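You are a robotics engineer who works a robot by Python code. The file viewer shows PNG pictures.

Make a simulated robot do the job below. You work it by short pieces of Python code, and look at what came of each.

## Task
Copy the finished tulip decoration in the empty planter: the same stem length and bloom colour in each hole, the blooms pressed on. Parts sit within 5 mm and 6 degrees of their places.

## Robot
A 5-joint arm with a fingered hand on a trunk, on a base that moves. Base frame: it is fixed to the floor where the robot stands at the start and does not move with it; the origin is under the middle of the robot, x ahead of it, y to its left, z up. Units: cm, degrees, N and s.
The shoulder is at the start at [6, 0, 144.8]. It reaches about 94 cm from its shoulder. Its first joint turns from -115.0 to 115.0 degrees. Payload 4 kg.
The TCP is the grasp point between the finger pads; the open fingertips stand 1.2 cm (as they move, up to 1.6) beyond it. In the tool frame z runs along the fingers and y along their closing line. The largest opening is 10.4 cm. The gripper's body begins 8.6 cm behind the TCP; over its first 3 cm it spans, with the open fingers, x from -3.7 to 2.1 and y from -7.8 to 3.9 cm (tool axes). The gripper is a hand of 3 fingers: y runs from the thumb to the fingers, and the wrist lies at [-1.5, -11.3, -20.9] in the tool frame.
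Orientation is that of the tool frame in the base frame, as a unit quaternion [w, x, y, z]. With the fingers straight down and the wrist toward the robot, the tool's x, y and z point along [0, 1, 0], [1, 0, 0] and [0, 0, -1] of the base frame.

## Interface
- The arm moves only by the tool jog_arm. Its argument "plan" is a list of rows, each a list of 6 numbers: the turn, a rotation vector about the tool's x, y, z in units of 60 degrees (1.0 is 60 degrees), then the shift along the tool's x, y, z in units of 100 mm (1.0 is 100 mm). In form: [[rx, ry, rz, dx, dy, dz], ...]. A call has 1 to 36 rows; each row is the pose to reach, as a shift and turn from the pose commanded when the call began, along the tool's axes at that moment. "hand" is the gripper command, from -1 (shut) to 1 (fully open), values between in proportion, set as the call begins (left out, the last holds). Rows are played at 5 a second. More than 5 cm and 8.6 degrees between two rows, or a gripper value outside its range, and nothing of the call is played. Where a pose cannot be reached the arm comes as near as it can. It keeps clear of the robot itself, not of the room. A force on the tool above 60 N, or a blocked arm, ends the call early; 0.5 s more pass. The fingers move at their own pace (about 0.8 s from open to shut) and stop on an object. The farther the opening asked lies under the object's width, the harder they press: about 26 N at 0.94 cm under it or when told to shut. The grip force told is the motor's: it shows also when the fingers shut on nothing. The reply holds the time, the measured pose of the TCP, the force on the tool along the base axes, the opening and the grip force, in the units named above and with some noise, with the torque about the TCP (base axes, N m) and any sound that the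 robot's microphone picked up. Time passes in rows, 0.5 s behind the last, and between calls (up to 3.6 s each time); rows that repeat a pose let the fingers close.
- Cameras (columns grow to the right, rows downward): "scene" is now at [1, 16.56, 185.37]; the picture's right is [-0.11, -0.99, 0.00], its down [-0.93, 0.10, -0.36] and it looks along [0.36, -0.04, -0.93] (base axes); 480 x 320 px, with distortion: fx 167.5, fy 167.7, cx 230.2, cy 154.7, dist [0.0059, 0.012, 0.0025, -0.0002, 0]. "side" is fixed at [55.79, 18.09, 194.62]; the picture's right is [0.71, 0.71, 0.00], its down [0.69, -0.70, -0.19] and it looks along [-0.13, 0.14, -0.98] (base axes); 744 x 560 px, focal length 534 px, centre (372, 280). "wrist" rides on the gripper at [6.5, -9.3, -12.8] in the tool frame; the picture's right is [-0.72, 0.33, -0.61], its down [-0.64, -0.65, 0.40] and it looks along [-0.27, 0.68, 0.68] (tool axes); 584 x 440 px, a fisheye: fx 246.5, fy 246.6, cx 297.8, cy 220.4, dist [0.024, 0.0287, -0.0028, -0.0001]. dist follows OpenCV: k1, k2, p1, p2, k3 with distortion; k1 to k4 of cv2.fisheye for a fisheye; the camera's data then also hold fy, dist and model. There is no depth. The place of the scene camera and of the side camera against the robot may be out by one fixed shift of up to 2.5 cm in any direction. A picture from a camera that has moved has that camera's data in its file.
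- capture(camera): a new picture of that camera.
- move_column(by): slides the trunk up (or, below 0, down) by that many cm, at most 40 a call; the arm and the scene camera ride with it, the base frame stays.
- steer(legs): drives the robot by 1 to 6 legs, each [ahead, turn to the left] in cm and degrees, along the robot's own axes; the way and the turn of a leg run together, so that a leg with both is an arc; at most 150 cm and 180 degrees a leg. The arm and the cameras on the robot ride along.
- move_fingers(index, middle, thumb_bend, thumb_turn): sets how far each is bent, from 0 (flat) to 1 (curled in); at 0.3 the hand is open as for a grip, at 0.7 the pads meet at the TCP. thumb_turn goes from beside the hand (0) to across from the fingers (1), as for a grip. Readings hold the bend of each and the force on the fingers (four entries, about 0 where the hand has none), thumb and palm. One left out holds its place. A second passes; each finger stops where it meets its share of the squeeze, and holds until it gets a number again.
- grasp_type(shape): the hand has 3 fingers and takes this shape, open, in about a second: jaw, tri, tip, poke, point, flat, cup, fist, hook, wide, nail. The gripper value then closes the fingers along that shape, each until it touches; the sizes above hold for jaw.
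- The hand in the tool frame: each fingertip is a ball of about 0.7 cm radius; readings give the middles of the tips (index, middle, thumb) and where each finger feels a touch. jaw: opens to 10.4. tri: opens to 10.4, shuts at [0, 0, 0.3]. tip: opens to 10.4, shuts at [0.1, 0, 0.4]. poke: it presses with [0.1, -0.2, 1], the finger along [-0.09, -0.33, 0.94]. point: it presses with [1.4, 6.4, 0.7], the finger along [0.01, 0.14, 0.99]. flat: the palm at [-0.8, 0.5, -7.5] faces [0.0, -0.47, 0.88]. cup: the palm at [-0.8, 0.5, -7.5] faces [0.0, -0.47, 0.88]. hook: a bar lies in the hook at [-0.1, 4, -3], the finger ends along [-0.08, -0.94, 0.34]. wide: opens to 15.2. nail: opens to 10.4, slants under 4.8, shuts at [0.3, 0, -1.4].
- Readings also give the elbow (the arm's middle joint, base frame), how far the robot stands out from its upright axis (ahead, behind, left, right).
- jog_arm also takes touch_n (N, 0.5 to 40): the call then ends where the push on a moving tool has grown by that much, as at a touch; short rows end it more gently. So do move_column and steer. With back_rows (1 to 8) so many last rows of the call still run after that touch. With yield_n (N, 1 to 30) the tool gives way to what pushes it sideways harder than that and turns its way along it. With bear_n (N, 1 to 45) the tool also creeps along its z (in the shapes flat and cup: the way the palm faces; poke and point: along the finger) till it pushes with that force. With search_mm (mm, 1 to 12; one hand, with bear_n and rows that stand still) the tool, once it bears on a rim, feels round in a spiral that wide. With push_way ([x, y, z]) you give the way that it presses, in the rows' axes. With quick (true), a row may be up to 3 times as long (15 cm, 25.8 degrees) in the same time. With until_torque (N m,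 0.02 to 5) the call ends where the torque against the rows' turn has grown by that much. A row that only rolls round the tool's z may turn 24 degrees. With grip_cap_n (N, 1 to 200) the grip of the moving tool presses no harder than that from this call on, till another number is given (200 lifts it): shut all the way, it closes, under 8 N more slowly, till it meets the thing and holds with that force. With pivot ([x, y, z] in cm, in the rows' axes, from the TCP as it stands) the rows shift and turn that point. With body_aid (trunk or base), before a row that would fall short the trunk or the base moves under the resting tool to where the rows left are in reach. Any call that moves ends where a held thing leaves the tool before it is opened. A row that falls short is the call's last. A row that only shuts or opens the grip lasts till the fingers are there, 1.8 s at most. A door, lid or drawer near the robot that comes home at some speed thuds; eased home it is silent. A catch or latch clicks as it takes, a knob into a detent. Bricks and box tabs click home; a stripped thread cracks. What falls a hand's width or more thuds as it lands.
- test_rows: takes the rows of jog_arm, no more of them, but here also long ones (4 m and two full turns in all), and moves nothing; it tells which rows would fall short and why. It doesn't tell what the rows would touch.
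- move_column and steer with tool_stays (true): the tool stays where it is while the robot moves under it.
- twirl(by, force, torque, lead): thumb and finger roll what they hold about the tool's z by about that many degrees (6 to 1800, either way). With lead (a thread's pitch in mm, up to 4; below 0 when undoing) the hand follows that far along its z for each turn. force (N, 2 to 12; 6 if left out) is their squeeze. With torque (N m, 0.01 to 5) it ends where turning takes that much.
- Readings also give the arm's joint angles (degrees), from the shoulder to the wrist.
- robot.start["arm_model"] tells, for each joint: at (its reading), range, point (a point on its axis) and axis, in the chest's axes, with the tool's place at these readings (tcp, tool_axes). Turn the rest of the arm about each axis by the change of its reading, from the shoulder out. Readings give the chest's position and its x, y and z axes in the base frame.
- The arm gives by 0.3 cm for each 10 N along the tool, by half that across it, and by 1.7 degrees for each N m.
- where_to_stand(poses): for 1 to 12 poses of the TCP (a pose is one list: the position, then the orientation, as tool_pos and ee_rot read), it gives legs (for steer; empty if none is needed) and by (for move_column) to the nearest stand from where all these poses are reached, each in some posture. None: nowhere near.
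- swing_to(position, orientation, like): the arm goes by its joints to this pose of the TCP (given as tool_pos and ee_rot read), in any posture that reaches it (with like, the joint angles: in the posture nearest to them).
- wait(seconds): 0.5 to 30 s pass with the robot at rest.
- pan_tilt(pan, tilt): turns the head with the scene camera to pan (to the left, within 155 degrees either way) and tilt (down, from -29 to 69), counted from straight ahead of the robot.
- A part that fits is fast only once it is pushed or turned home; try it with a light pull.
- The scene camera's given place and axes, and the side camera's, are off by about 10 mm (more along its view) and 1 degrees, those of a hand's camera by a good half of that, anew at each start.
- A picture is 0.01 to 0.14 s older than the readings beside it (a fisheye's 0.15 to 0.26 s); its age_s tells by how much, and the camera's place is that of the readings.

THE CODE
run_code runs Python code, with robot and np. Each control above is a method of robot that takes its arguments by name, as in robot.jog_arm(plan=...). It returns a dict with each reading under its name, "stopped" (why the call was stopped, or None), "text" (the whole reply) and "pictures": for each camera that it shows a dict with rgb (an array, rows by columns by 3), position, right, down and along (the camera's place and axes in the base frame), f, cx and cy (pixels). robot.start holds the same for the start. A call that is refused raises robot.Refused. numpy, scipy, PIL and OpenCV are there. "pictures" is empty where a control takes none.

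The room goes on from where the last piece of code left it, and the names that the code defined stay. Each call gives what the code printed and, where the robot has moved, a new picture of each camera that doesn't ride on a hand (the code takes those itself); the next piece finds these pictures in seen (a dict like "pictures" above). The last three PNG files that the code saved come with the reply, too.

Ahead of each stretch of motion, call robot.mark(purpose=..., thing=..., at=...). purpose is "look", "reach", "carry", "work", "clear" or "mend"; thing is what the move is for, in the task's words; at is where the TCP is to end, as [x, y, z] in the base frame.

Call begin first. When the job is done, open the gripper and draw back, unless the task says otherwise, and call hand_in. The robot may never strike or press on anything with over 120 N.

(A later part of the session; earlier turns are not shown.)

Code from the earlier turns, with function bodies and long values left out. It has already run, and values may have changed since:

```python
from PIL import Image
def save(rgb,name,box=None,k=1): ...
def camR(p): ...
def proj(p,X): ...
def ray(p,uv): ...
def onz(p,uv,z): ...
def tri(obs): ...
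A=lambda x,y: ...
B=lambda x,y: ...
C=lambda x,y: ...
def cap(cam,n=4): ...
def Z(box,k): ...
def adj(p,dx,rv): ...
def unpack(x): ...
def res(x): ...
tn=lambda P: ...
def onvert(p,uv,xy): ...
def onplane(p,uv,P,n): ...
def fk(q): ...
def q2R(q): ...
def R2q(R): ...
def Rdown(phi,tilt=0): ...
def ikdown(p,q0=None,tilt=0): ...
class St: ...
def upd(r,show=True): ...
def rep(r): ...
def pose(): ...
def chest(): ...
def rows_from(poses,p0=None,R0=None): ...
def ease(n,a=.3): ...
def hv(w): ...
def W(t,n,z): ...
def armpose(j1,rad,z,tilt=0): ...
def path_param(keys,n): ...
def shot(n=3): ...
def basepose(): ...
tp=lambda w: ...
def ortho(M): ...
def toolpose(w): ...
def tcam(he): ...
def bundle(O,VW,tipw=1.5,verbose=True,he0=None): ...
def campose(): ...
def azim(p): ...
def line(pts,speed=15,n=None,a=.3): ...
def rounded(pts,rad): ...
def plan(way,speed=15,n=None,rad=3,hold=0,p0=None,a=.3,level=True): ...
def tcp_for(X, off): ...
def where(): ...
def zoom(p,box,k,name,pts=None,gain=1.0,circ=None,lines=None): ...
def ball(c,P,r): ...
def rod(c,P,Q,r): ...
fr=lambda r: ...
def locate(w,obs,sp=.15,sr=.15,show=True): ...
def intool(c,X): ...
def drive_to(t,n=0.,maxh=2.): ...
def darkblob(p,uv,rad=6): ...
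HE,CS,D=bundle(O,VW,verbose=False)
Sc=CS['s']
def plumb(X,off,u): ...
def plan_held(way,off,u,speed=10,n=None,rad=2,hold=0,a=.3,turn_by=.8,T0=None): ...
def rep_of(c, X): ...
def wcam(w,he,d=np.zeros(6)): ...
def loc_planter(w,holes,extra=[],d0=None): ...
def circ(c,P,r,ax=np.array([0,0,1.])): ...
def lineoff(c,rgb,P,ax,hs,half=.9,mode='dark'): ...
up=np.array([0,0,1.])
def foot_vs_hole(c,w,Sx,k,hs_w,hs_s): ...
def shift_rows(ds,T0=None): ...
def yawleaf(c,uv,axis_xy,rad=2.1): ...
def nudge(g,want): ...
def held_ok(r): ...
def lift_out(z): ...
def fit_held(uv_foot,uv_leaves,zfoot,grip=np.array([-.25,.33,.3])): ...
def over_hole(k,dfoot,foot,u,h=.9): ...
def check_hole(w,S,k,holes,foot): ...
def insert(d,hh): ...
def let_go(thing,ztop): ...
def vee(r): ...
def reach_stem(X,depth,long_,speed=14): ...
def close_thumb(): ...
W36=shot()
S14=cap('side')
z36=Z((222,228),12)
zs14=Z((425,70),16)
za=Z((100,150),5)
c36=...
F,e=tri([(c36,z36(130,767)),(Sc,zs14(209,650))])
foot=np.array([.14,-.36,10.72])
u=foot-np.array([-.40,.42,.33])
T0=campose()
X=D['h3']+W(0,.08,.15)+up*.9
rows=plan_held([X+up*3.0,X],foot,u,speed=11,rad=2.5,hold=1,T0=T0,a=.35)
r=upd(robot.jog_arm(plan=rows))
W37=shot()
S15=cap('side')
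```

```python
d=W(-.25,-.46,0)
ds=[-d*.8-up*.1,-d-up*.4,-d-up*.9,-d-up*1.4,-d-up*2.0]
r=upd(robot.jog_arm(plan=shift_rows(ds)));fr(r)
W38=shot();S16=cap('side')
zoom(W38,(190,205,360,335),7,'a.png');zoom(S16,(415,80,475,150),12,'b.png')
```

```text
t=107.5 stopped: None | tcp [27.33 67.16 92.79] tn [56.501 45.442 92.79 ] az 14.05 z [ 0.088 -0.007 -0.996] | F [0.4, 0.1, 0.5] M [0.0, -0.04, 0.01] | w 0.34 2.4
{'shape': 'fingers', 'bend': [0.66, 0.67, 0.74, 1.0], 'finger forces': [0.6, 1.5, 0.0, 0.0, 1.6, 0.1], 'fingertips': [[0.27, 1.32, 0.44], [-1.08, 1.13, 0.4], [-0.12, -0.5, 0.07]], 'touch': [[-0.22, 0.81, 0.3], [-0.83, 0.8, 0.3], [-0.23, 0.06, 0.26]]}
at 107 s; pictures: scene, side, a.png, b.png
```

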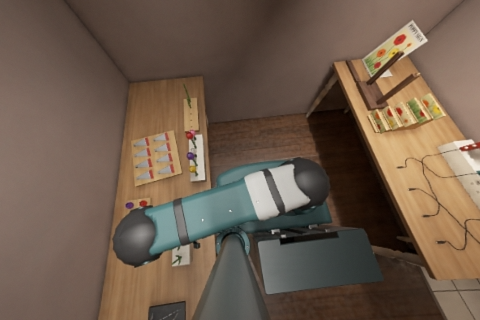

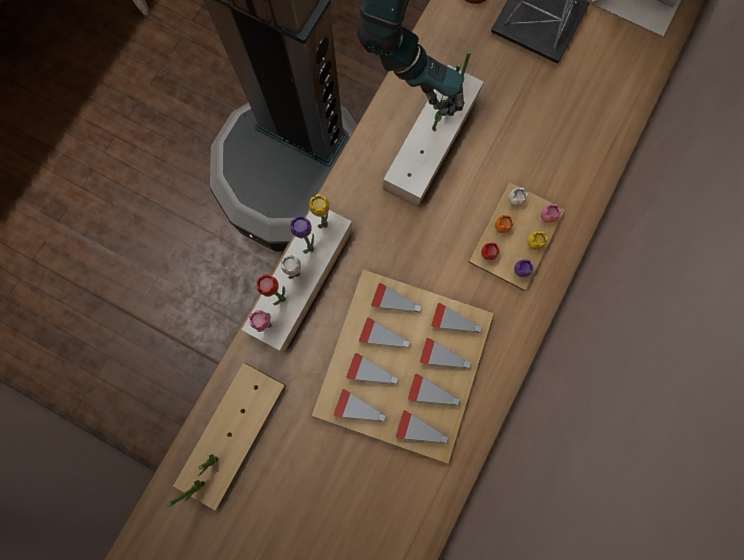

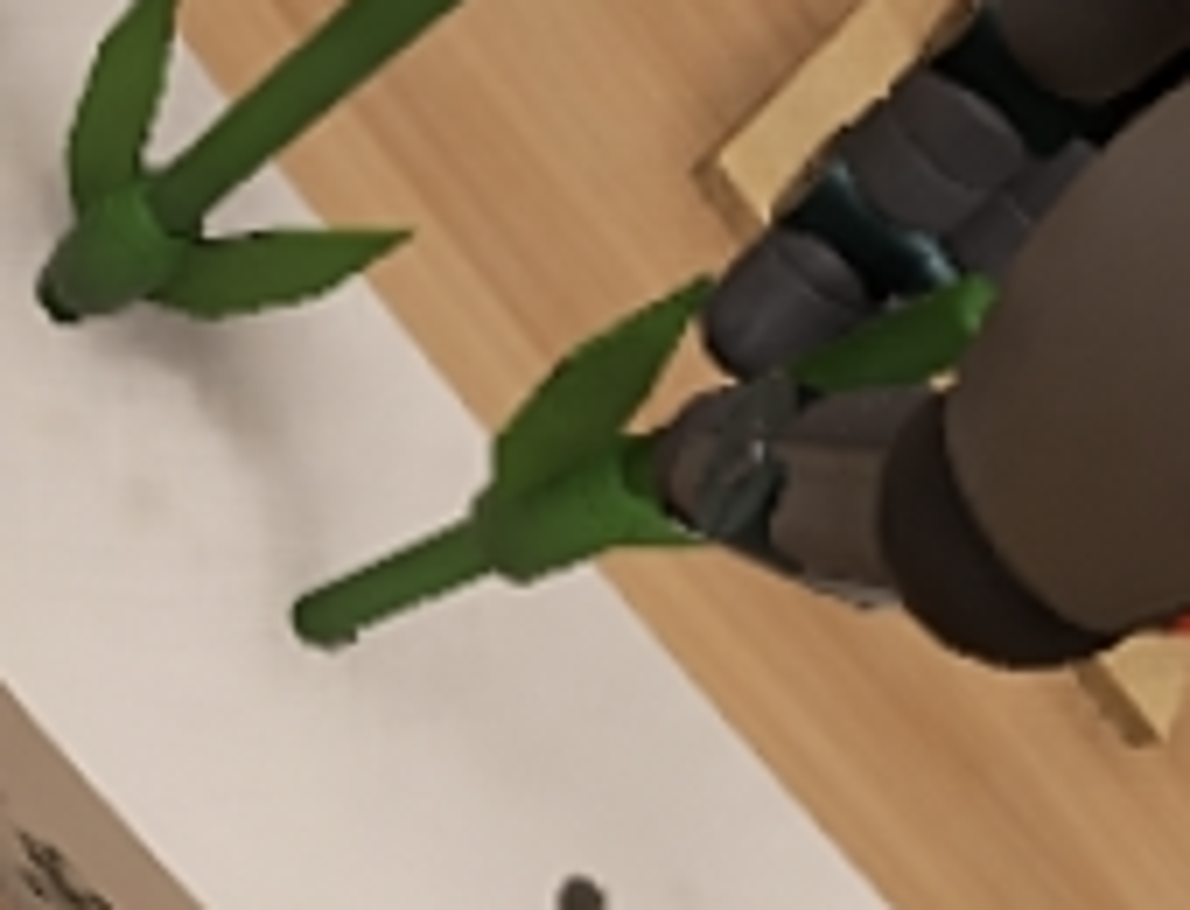

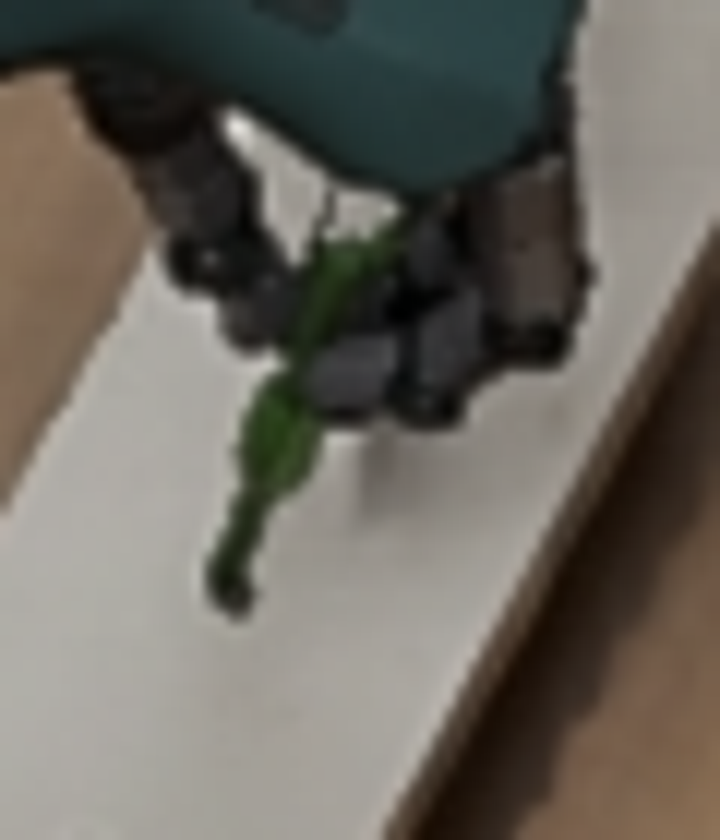

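```python
zoom(W38,(90,120,370,400),5,'c.png')
c38=loc_planter(W38,['h2','h1'],d0=W(0,-.08,-.16).tolist()+[0,0,0])
S=dict(Sc,rgb=S16['rgb']);k='h3'
zoom(W38,(222,272,272,307),24,'a.png',gain=1.3,lines=[circ(c38,D[k],.47)])
zoom(S,(422,112,448,138),30,'b.png',gain=1.3,lines=[circ(S,D[k],.47)]+rod(S,D[k]+up,D[k]+up*6,.35))
d=foot_vs_hole(c38,W38,S16,k,np.linspace(.8,3.3,6),np.linspace(1.2,3.3,6))
```

```text
shift [-0.1   -0.026 -0.011] rot [ 0.019  0.01  -0.043] res [[0.1, -0.0], [-0.1, 0.0]]
wrist [0.11 0.12 0.13 0.14 0.13 0.15] [0.931 0.364] side [0.18 0.15 0.1  0.07 0.09 0.06] [-0.231 -0.973]
stem-hole [ 0.199 -0.144  0.   ]
at 107 s; pictures: c.png, a.png, b.png
```

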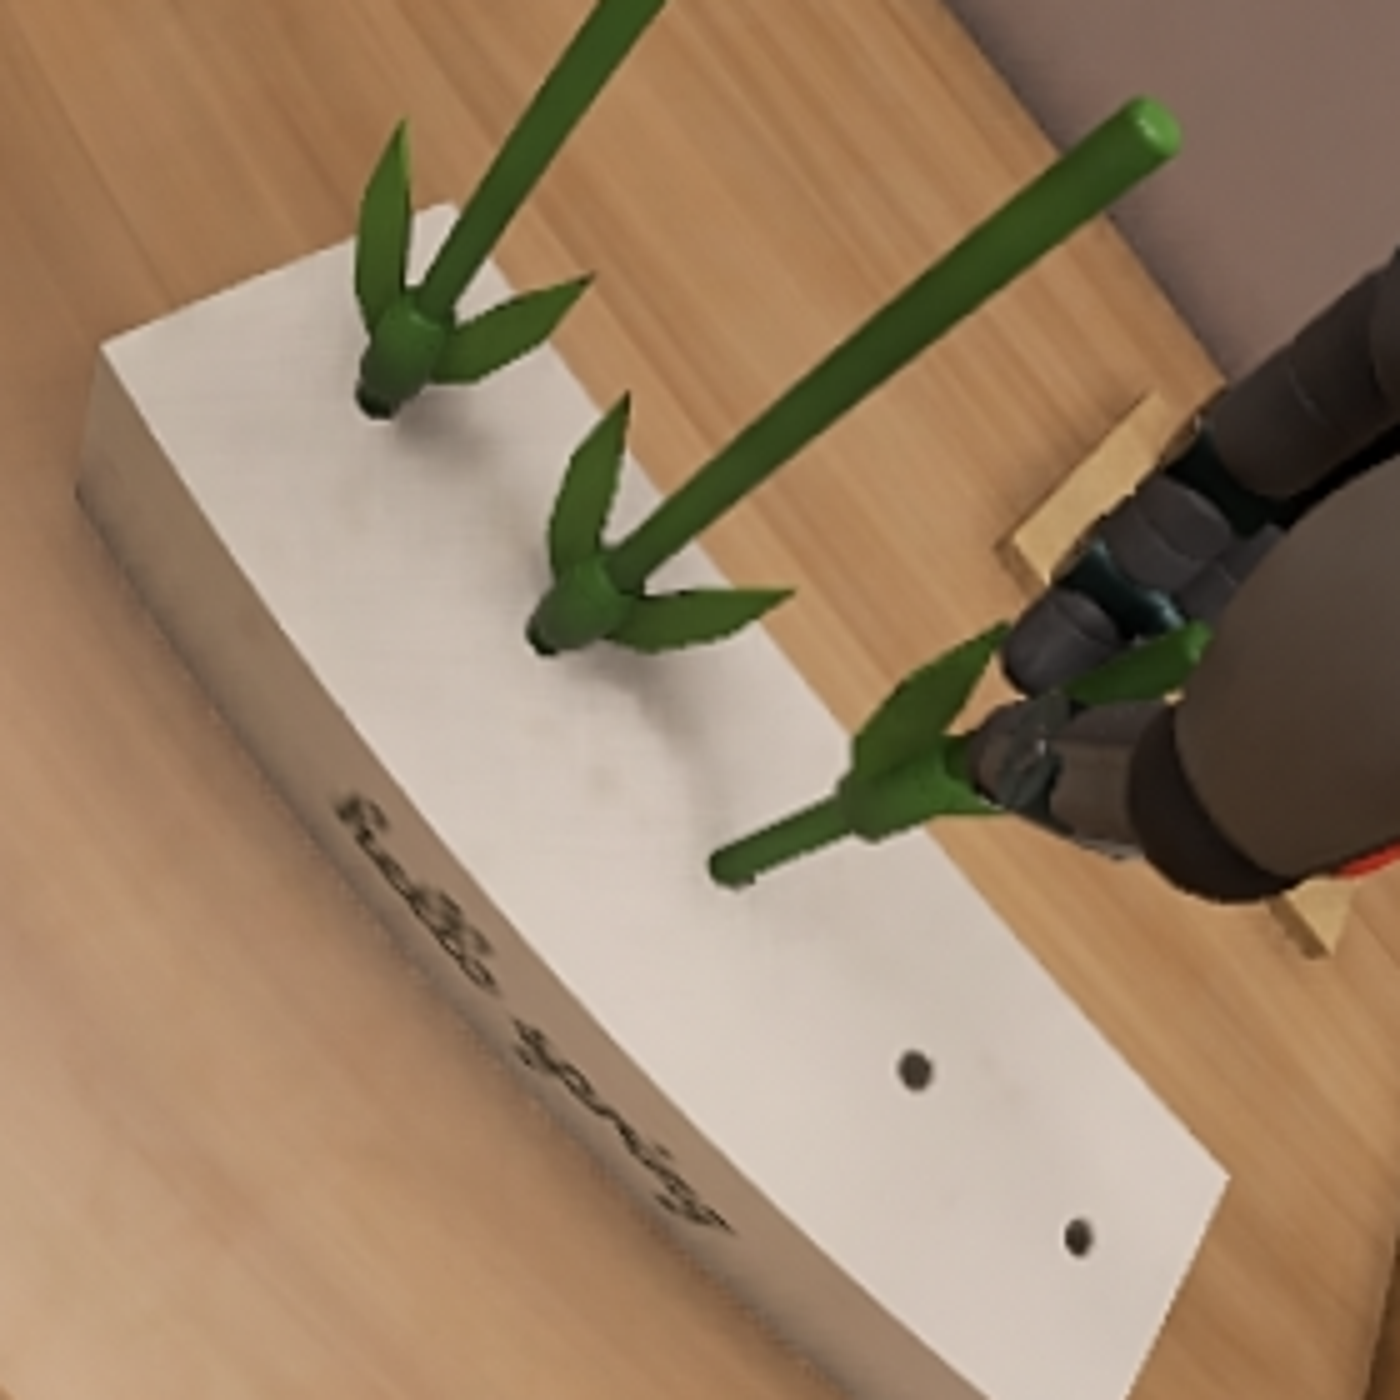

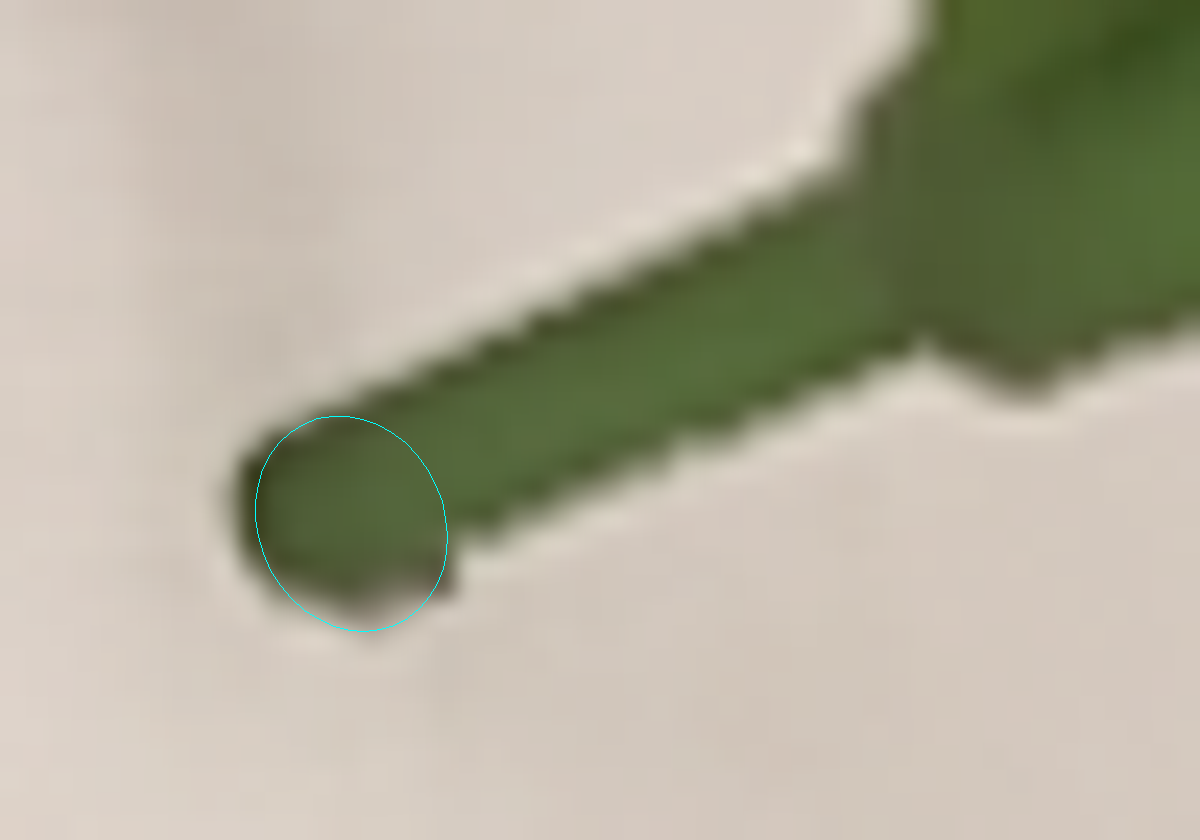

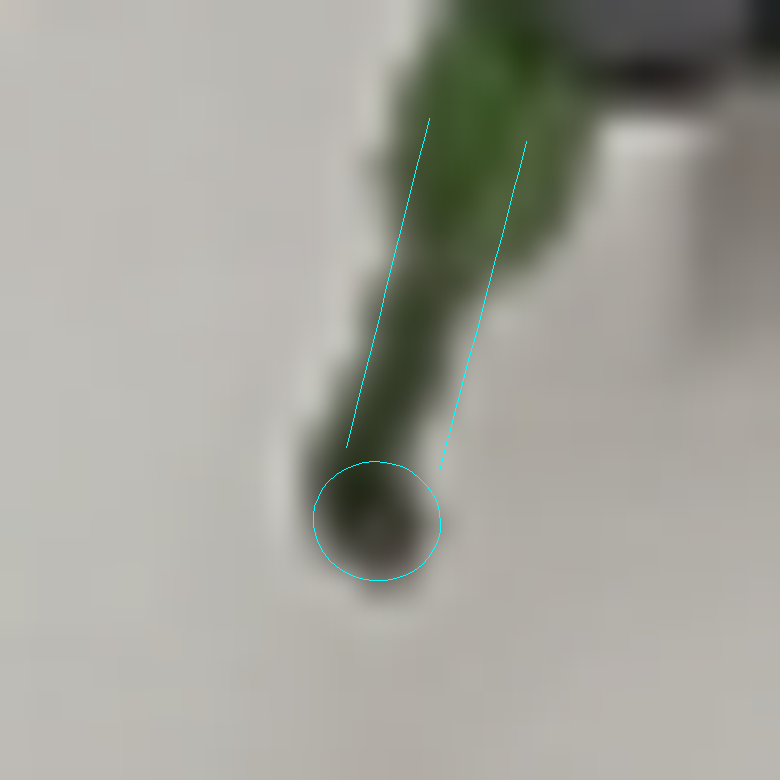

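```python
robot.mark(purpose='mend',thing='short stem',at=[float(v) for v in W(56.3,45.6,89)])
d=W(.2,-.2,0)
r=upd(robot.jog_arm(plan=shift_rows([up*.3,up*.5-d*.7,up*.5-d,up*.5-d])));fr(r)
W39=shot();S17=cap('side')
c39=loc_planter(W39,['h2','h1'],d0=W(0,-.08,-.16).tolist()+[0,0,0])
S=dict(Sc,rgb=S17['rgb']);k='h3'
zoom(W39,(222,272,272,307),24,'a.png',gain=1.3,lines=[circ(c39,D[k],.47)]+rod(c39,D[k]+up*.4,D[k]+up*4,.35))
zoom(S,(422,112,448,138),30,'b.png',gain=1.3,lines=[circ(S,D[k],.47)]+rod(S,D[k]+up,D[k]+up*6,.35))
d=foot_vs_hole(c39,W39,S17,k,np.linspace(1.2,3.7,6),np.linspace(1.4,3.6,6))
```

```text
t=108.3 stopped: None | tcp [27.82 67.17 93.14] tn [56.37  45.914 93.14 ] az 14.05 z [ 0.087 -0.008 -0.996] | F [0.6, 1.3, -0.1] M [-0.01, 0.02, 0.03] | w 0.3 1.8
{'shape': 'fingers', 'bend': [0.66, 0.68, 0.74, 1.0], 'finger forces': [0.6, 1.1, 0.0, 0.0, 1.1, 0.0], 'fingertips': [[0.27, 1.32, 0.44], [-1.12, 1.04, 0.35], [-0.12, -0.5, 0.07]], 'touch': [[-0.14, 0.8, 0.31], [-0.82, 0.73, 0.29], [-0.35, -0.03, 0.24]]}
shift [ 0.04  -0.039 -0.142] rot [ 0.061  0.025 -0.027] res [[0.1, 0.0], [-0.1, -0.0]]
wrist [0.12 0.12 0.12 0.13 0.14 0.15] [0.931 0.365] side [-0.12 -0.17 -0.17 -0.16 -0.22 -0.25] [-0.231 -0.973]
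stem-hole [0.075 0.153 0.   ]
at 108 s; pictures: scene, side, a.png, b.png
```

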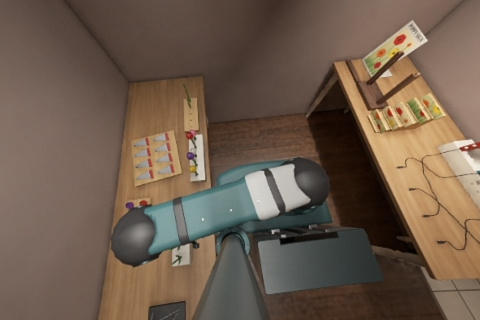

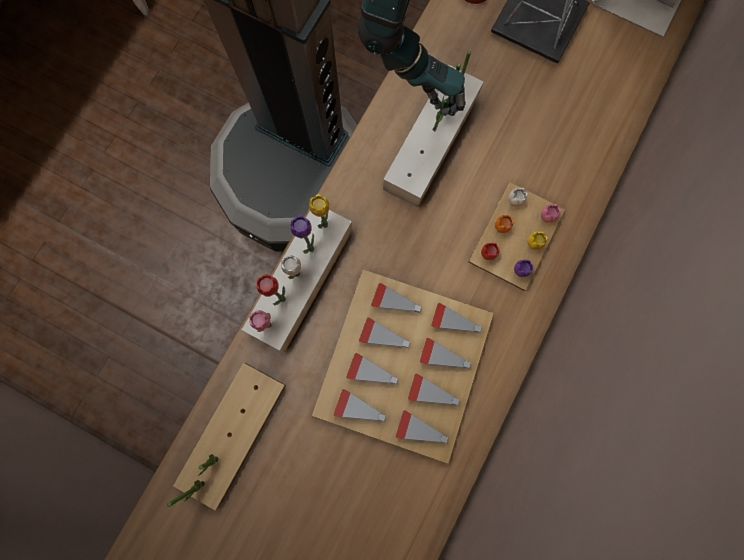

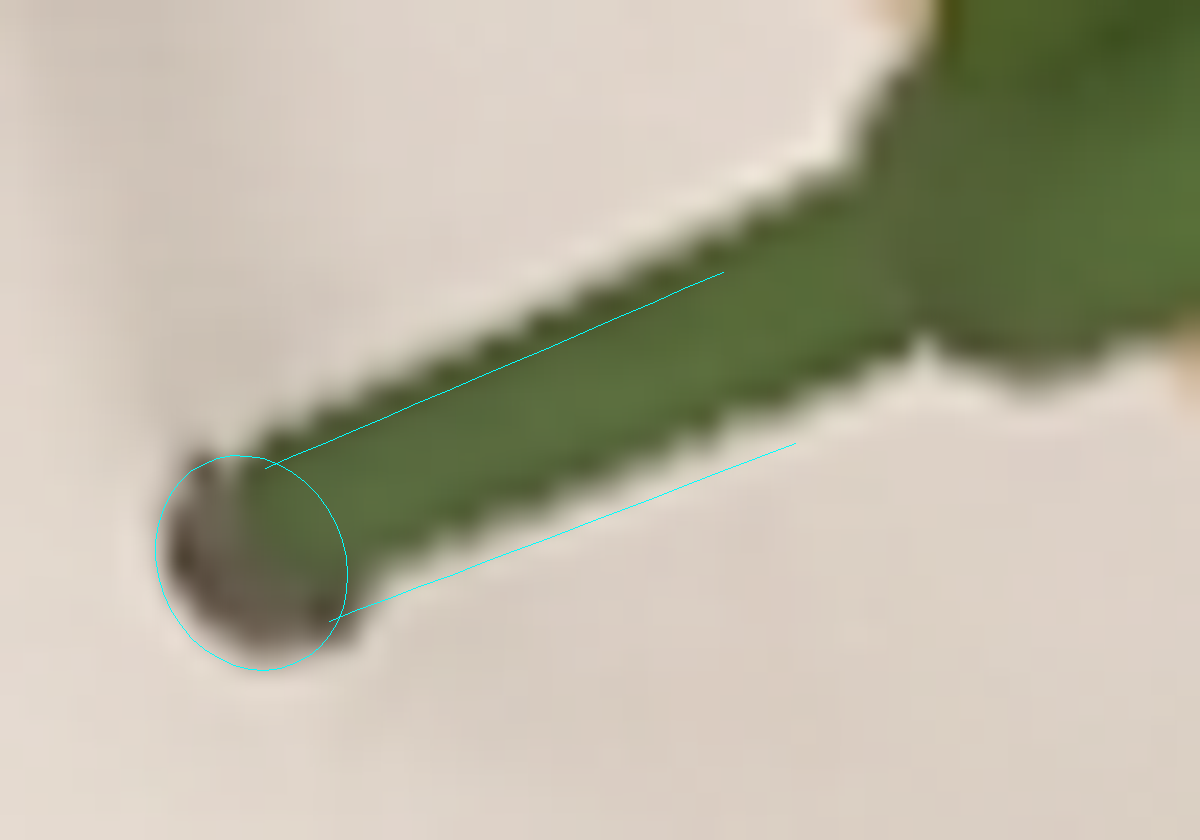

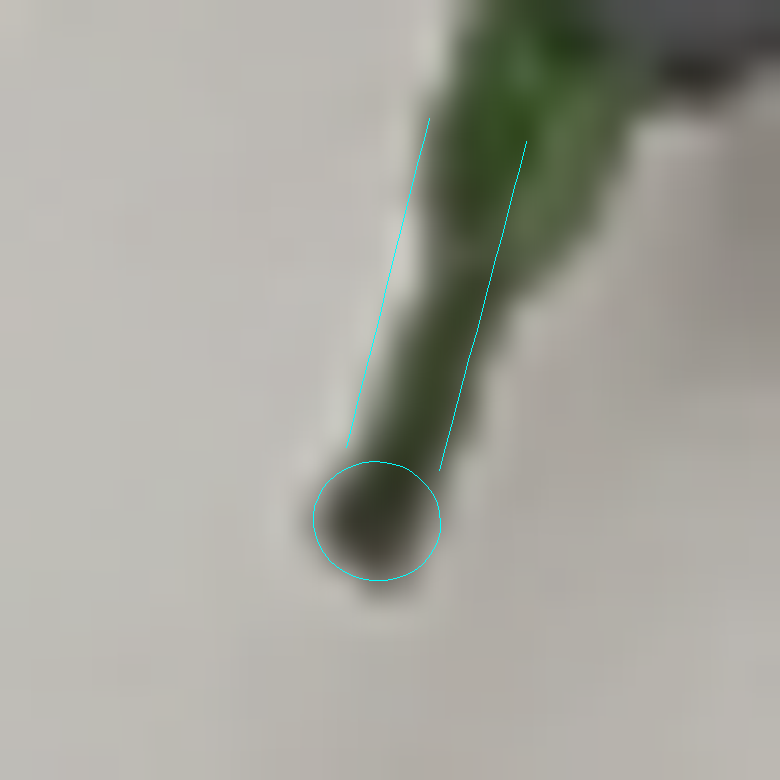

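```python
d=W(.11,.02,0)
r=upd(robot.jog_arm(plan=shift_rows([-d-up*.1,-d-up*.35,-d-up*.7,-d-up*1.0])));fr(r)
W40=shot();zoom(W40,(190,205,360,335),7,'a.png')
```

```text
t=109.5 stopped: None | tcp [27.47 67.03 92.18] tn [56.337 45.539 92.18 ] az 13.90 z [ 0.091 -0.01  -0.996] | F [0.5, -0.3, 0.0] M [0.01, 0.02, 0.04] | w 0.3 1.5
{'shape': 'fingers', 'bend': [0.66, 0.68, 0.74, 1.0], 'finger forces': [0.6, 1.0, 0.0, 0.0, 1.2, 0.0], 'fingertips': [[0.27, 1.32, 0.44], [-1.12, 1.04, 0.35], [-0.12, -0.5, 0.07]], 'touch': [[-0.21, 0.74, 0.29], [-0.71, 0.64, 0.28], [-0.3, -0.04, 0.26]]}
at 110 s; pictures: scene, side, a.png
```

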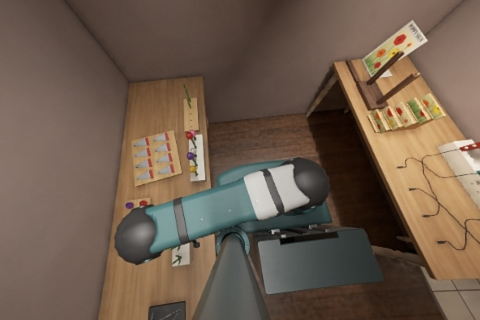

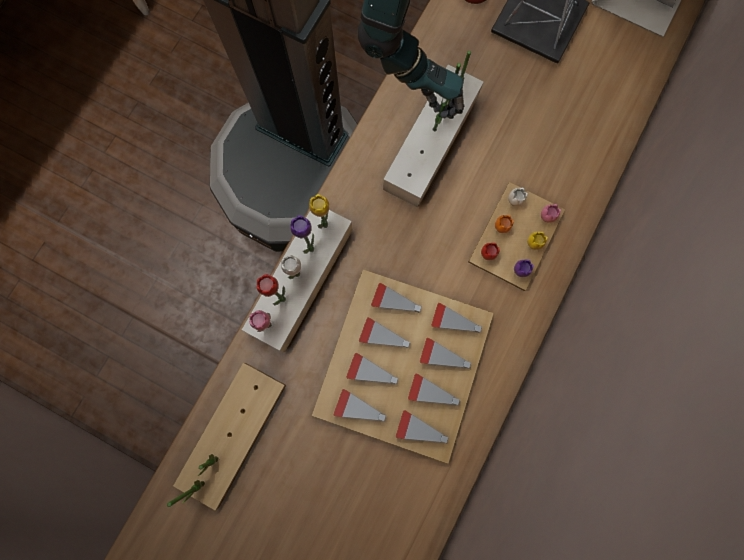

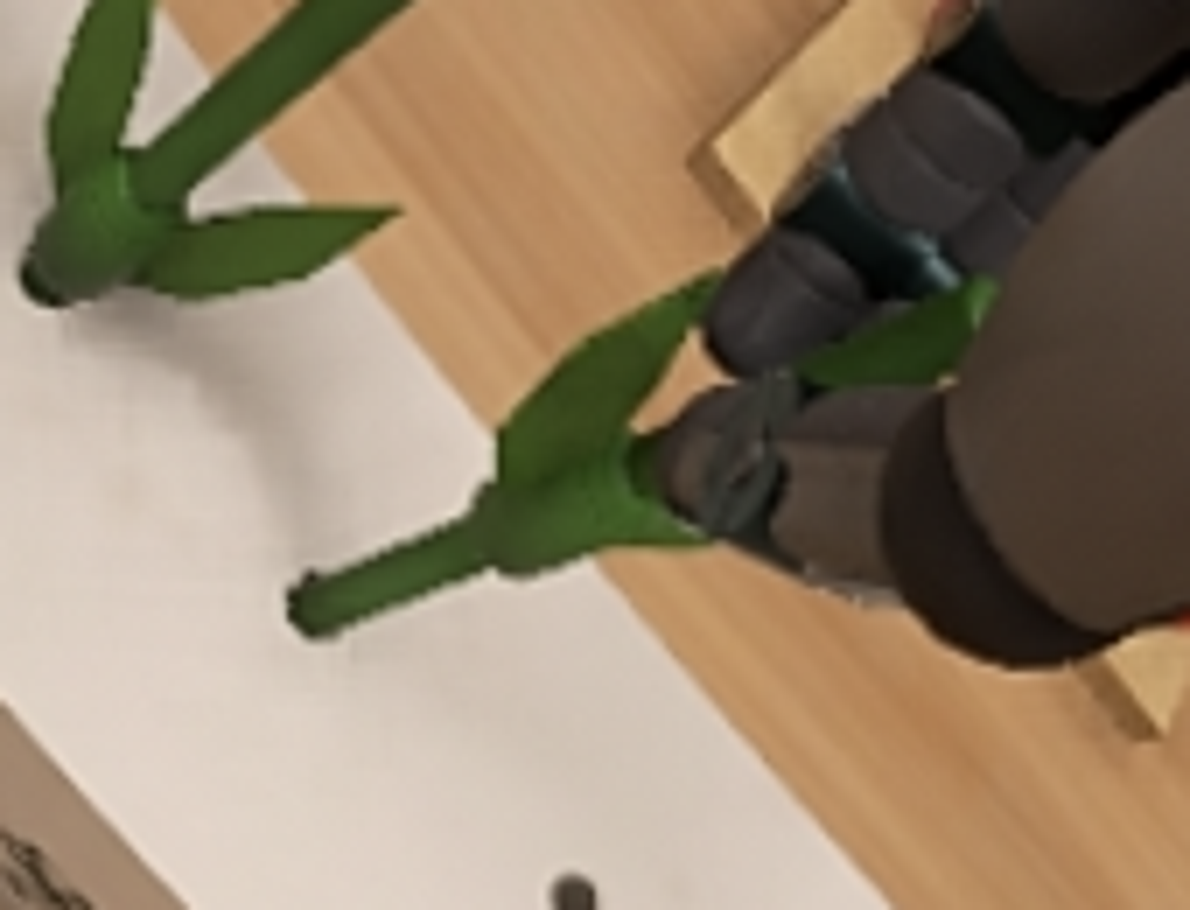

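```python
S18=cap('side');S=dict(Sc,rgb=S18['rgb'])
c40=loc_planter(W40,['h2','h1'],d0=W(0,-.08,-.16).tolist()+[0,0,0])
zoom(W40,(222,272,272,307),24,'a.png',gain=1.3,lines=[circ(c40,D[k],.47)]+rod(c40,D[k]+up*.4,D[k]+up*4,.35))
a=zoom(dict(Sc,rgb=S16['rgb']),(422,95,452,138),20,None,gain=1.3);b=zoom(S,(422,95,452,138),20,None,gain=1.3,lines=[circ(S,D[k],.47)]+rod(S,D[k]+up,D[k]+up*6,.35))
im=Image.new('RGB',(1200,860));im.paste(a,(0,0));im.paste(b,(600,0));im.save('b.png')
d=foot_vs_hole(c40,W40,S18,k,np.linspace(.8,3.0,6),np.linspace(1.0,3.0,6))
print(tn(c38['T'][0]),tn(c39['T'][0]),tn(c40['T'][0]))
```

```text
shift [-0.019  0.117 -0.014] rot [ 0.065 -0.001 -0.051] res [[0.1, -0.1], [-0.1, 0.1]]
wrist [0.01 0.   0.01 0.01 0.02 0.  ] [0.935 0.356] side [-0.1  -0.13 -0.16 -0.17 -0.17 -0.27] [-0.231 -0.973]
stem-hole [-0.063  0.184  0.   ]
[56.531 45.452 92.682] [56.426 45.698 93.094] [56.179 45.839 92.125]
at 110 s; pictures: a.png, b.png
```

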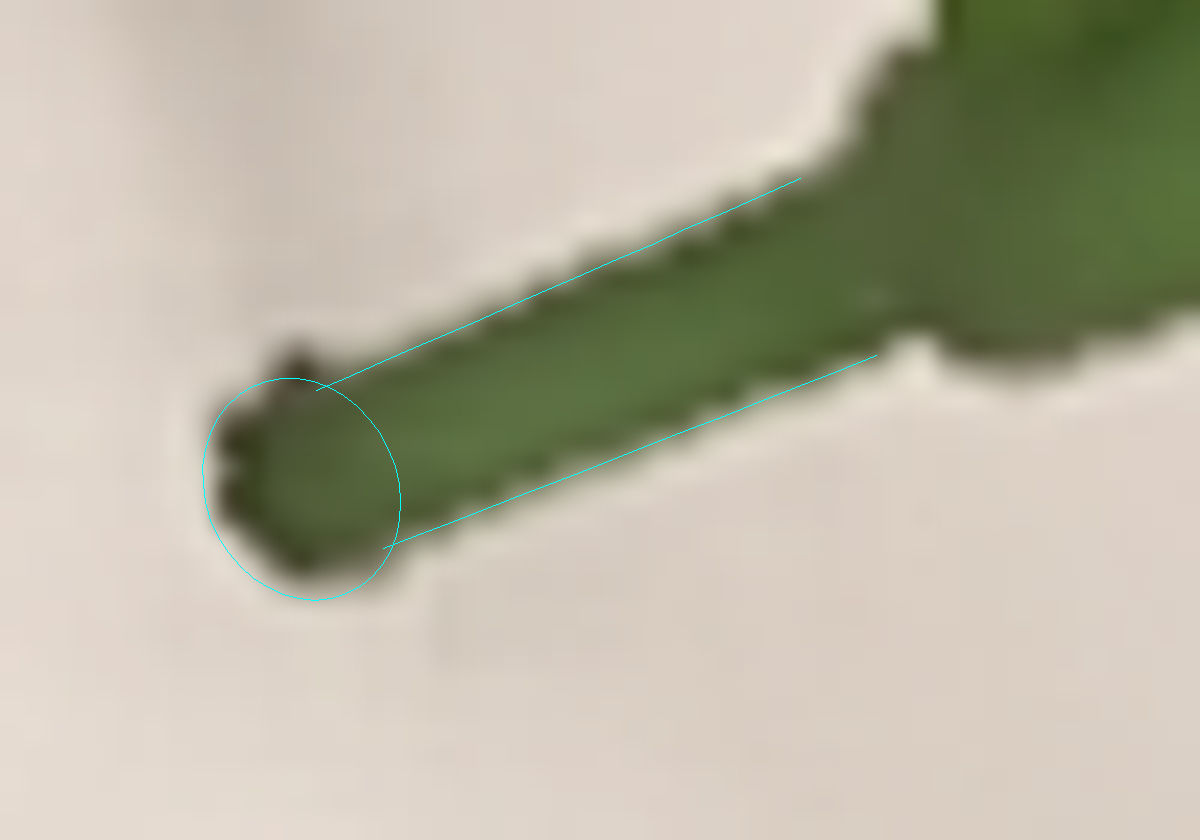

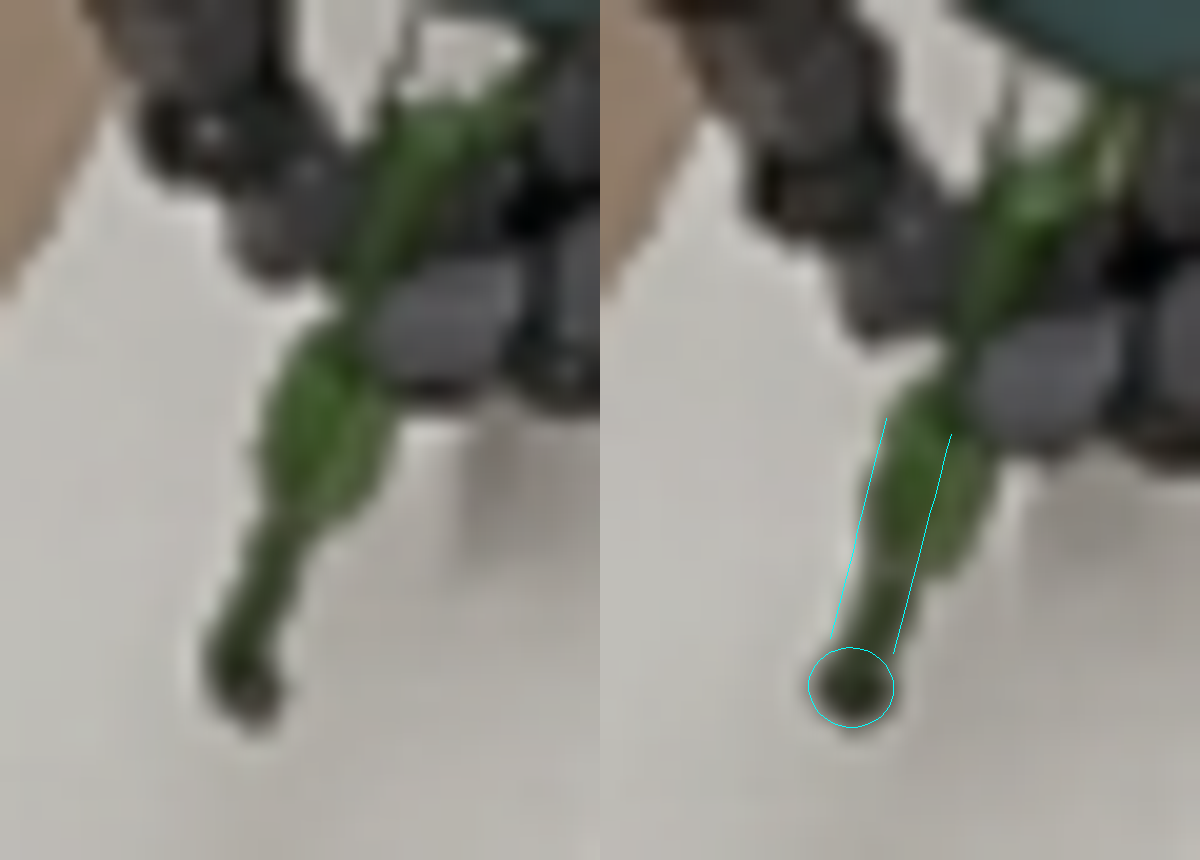

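```python
robot.mark(purpose='carry',thing='short stem',at=[float(v) for v in W(56.3,45.3,88.8)])
ds=[W(0,-.08,-.5),W(.02,-.16,-1.2),W(.04,-.22,-2.0),W(.05,-.26,-2.7),W(.05,-.28,-3.2),W(.05,-.28,-3.45)]
r=upd(robot.jog_arm(plan=shift_rows(ds),touch_n=4));fr(r)
W41=shot();zoom(W41,(160,175,360,335),6,'a.png')
```

```text
t=111.3 stopped: None | tcp [27.39 67.05 88.8 ] tn [56.379 45.468 88.8  ] az 13.90 z [ 0.088 -0.011 -0.996] | F [-1.1, -0.6, 0.8] M [0.02, -0.01, 0.02] | w 0.3 2.3
{'shape': 'fingers', 'bend': [0.66, 0.68, 0.74, 1.0], 'finger forces': [0.5, 1.6, 0.1, 0.0, 2.1, 0.1], 'fingertips': [[0.27, 1.32, 0.44], [-1.12, 1.04, 0.35], [-0.12, -0.5, 0.07]], 'touch': [[-0.2, 0.82, 0.24], [-0.93, 0.7, 0.42], [-0.31, 0.07, 0.18]]}
at 111 s; pictures: scene, side, a.png
```

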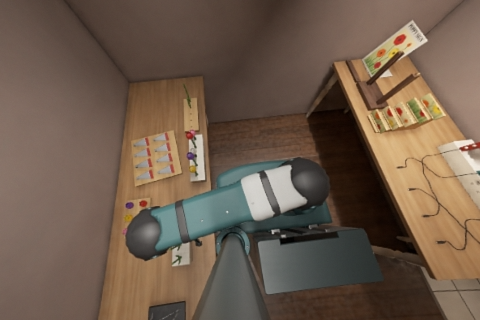

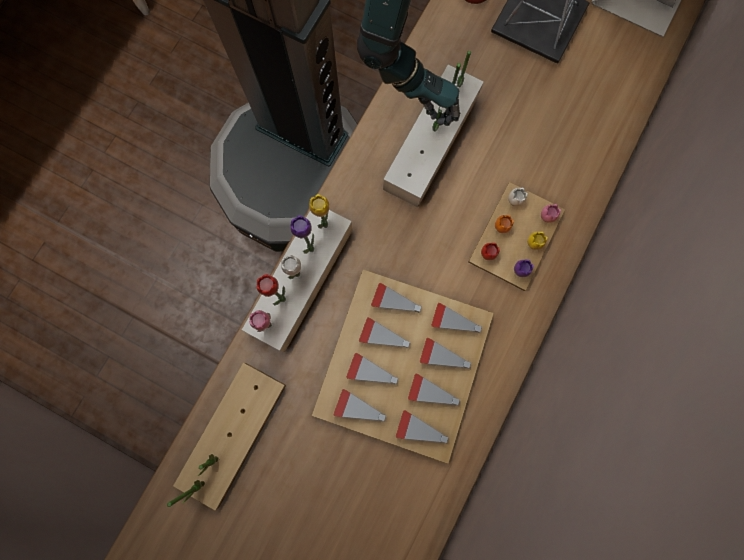

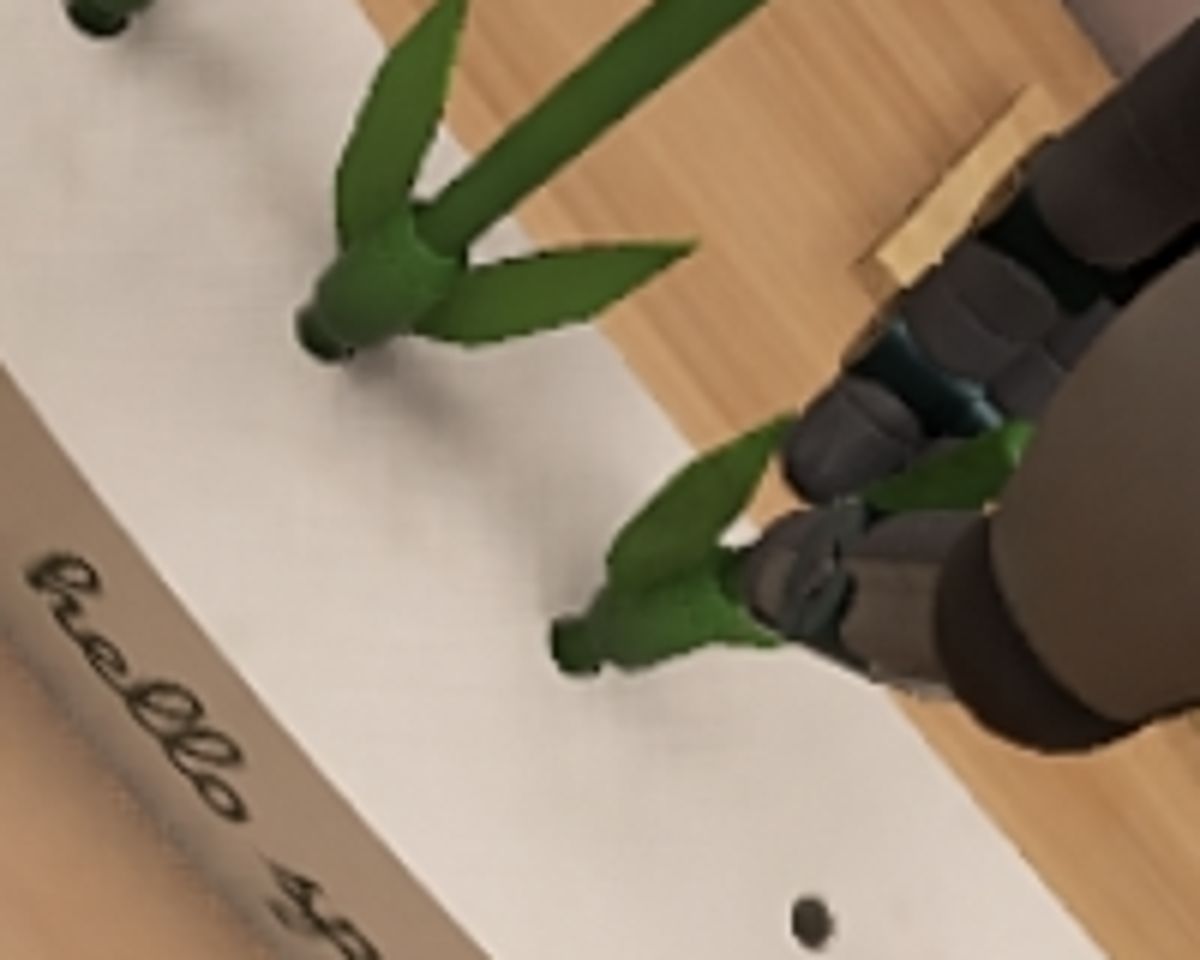

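```python
p,R=campose();q=tn(p)
robot.mark(purpose='clear',thing='short stem',at=[float(v) for v in W(48.5,45.6,100.5)])
r=upd(robot.move_fingers(thumb_bend=.60,thumb_turn=1.0));fr(r)
yd=R[:,1]*[1,1,0]
r=upd(robot.jog_arm(plan=plan([p+yd*.5+up*1.0,p+yd*.5+up*7,W(48.6,45.4,100.5)],speed=13,rad=[.8,3.5])));fr(r)
r=upd(robot.move_fingers(middle=.70));fr(r);GV=vee(r);print(GV)
where()
W42=shot();S19=cap('side');zoom(W42,(40,60,360,380),4,'a.png');zoom(S19,(400,30,500,190),7,'b.png')
```

```text
t=112.4 stopped: None | tcp [27.41 67.05 88.77] tn [56.373 45.487 88.77 ] az 13.90 z [ 0.088 -0.011 -0.996] | F [0.5, -0.4, 0.0] M [-0.01, 0.01, -0.02] | w 1.88 0.0
{'mean force': [-0.46, -0.11, 0.29], 'shape': 'fingers', 'bend': [0.66, 0.66, 0.6, 1.0], 'finger forces': [0.0, 0.0, 0.0, 0.0, 0.0, 0.0], 'fingertips': [[0.23, 1.19, 0.36], [-1.1, 1.1, 0.53], [-0.05, -2.07, 0.37]]}
t=114.8 stopped: None | tcp [ 29.43  59.56 100.49] tn [ 48.618  45.274 100.49 ] az 0.33 z [ 0.004  0.005 -1.   ] | F [-0.5, -0.8, -0.2] M [0.0, 0.02, 0.02] | w 1.8 0.0
{'shape': 'fingers', 'bend': [0.66, 0.66, 0.61, 1.0], 'finger forces': [0.1, 0.1, 0.1, 0.0, 0.0, 0.0], 'fingertips': [[0.23, 1.19, 0.36], [-1.1, 1.1, 0.53], [-0.05, -2.07, 0.37]]}
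t=115.7 stopped: None | tcp [ 29.45  59.56 100.48] tn [ 48.613  45.294 100.48 ] az 0.33 z [ 0.004  0.005 -1.   ] | F [-0.4, -0.1, 0.6] M [0.0, -0.01, 0.0] | w 1.78 0.1
{'mean force': [-0.04, 0.09, -0.09], 'shape': 'fingers', 'bend': [0.67, 0.69, 0.61, 1.0], 'finger forces': [0.0, 0.0, 0.0, 0.1, 0.1, 0.0], 'fingertips': [[0.23, 1.19, 0.36], [-1.11, 0.81, 0.4], [-0.05, -2.07, 0.37]]}
[-0.237  0.283]
cam tcp [ 48.733  45.433 100.432] az 0.20 (ideal 0.42) tilt t,n [0.028 0.217]
at 116 s; pictures: scene, side, a.png, b.png
```

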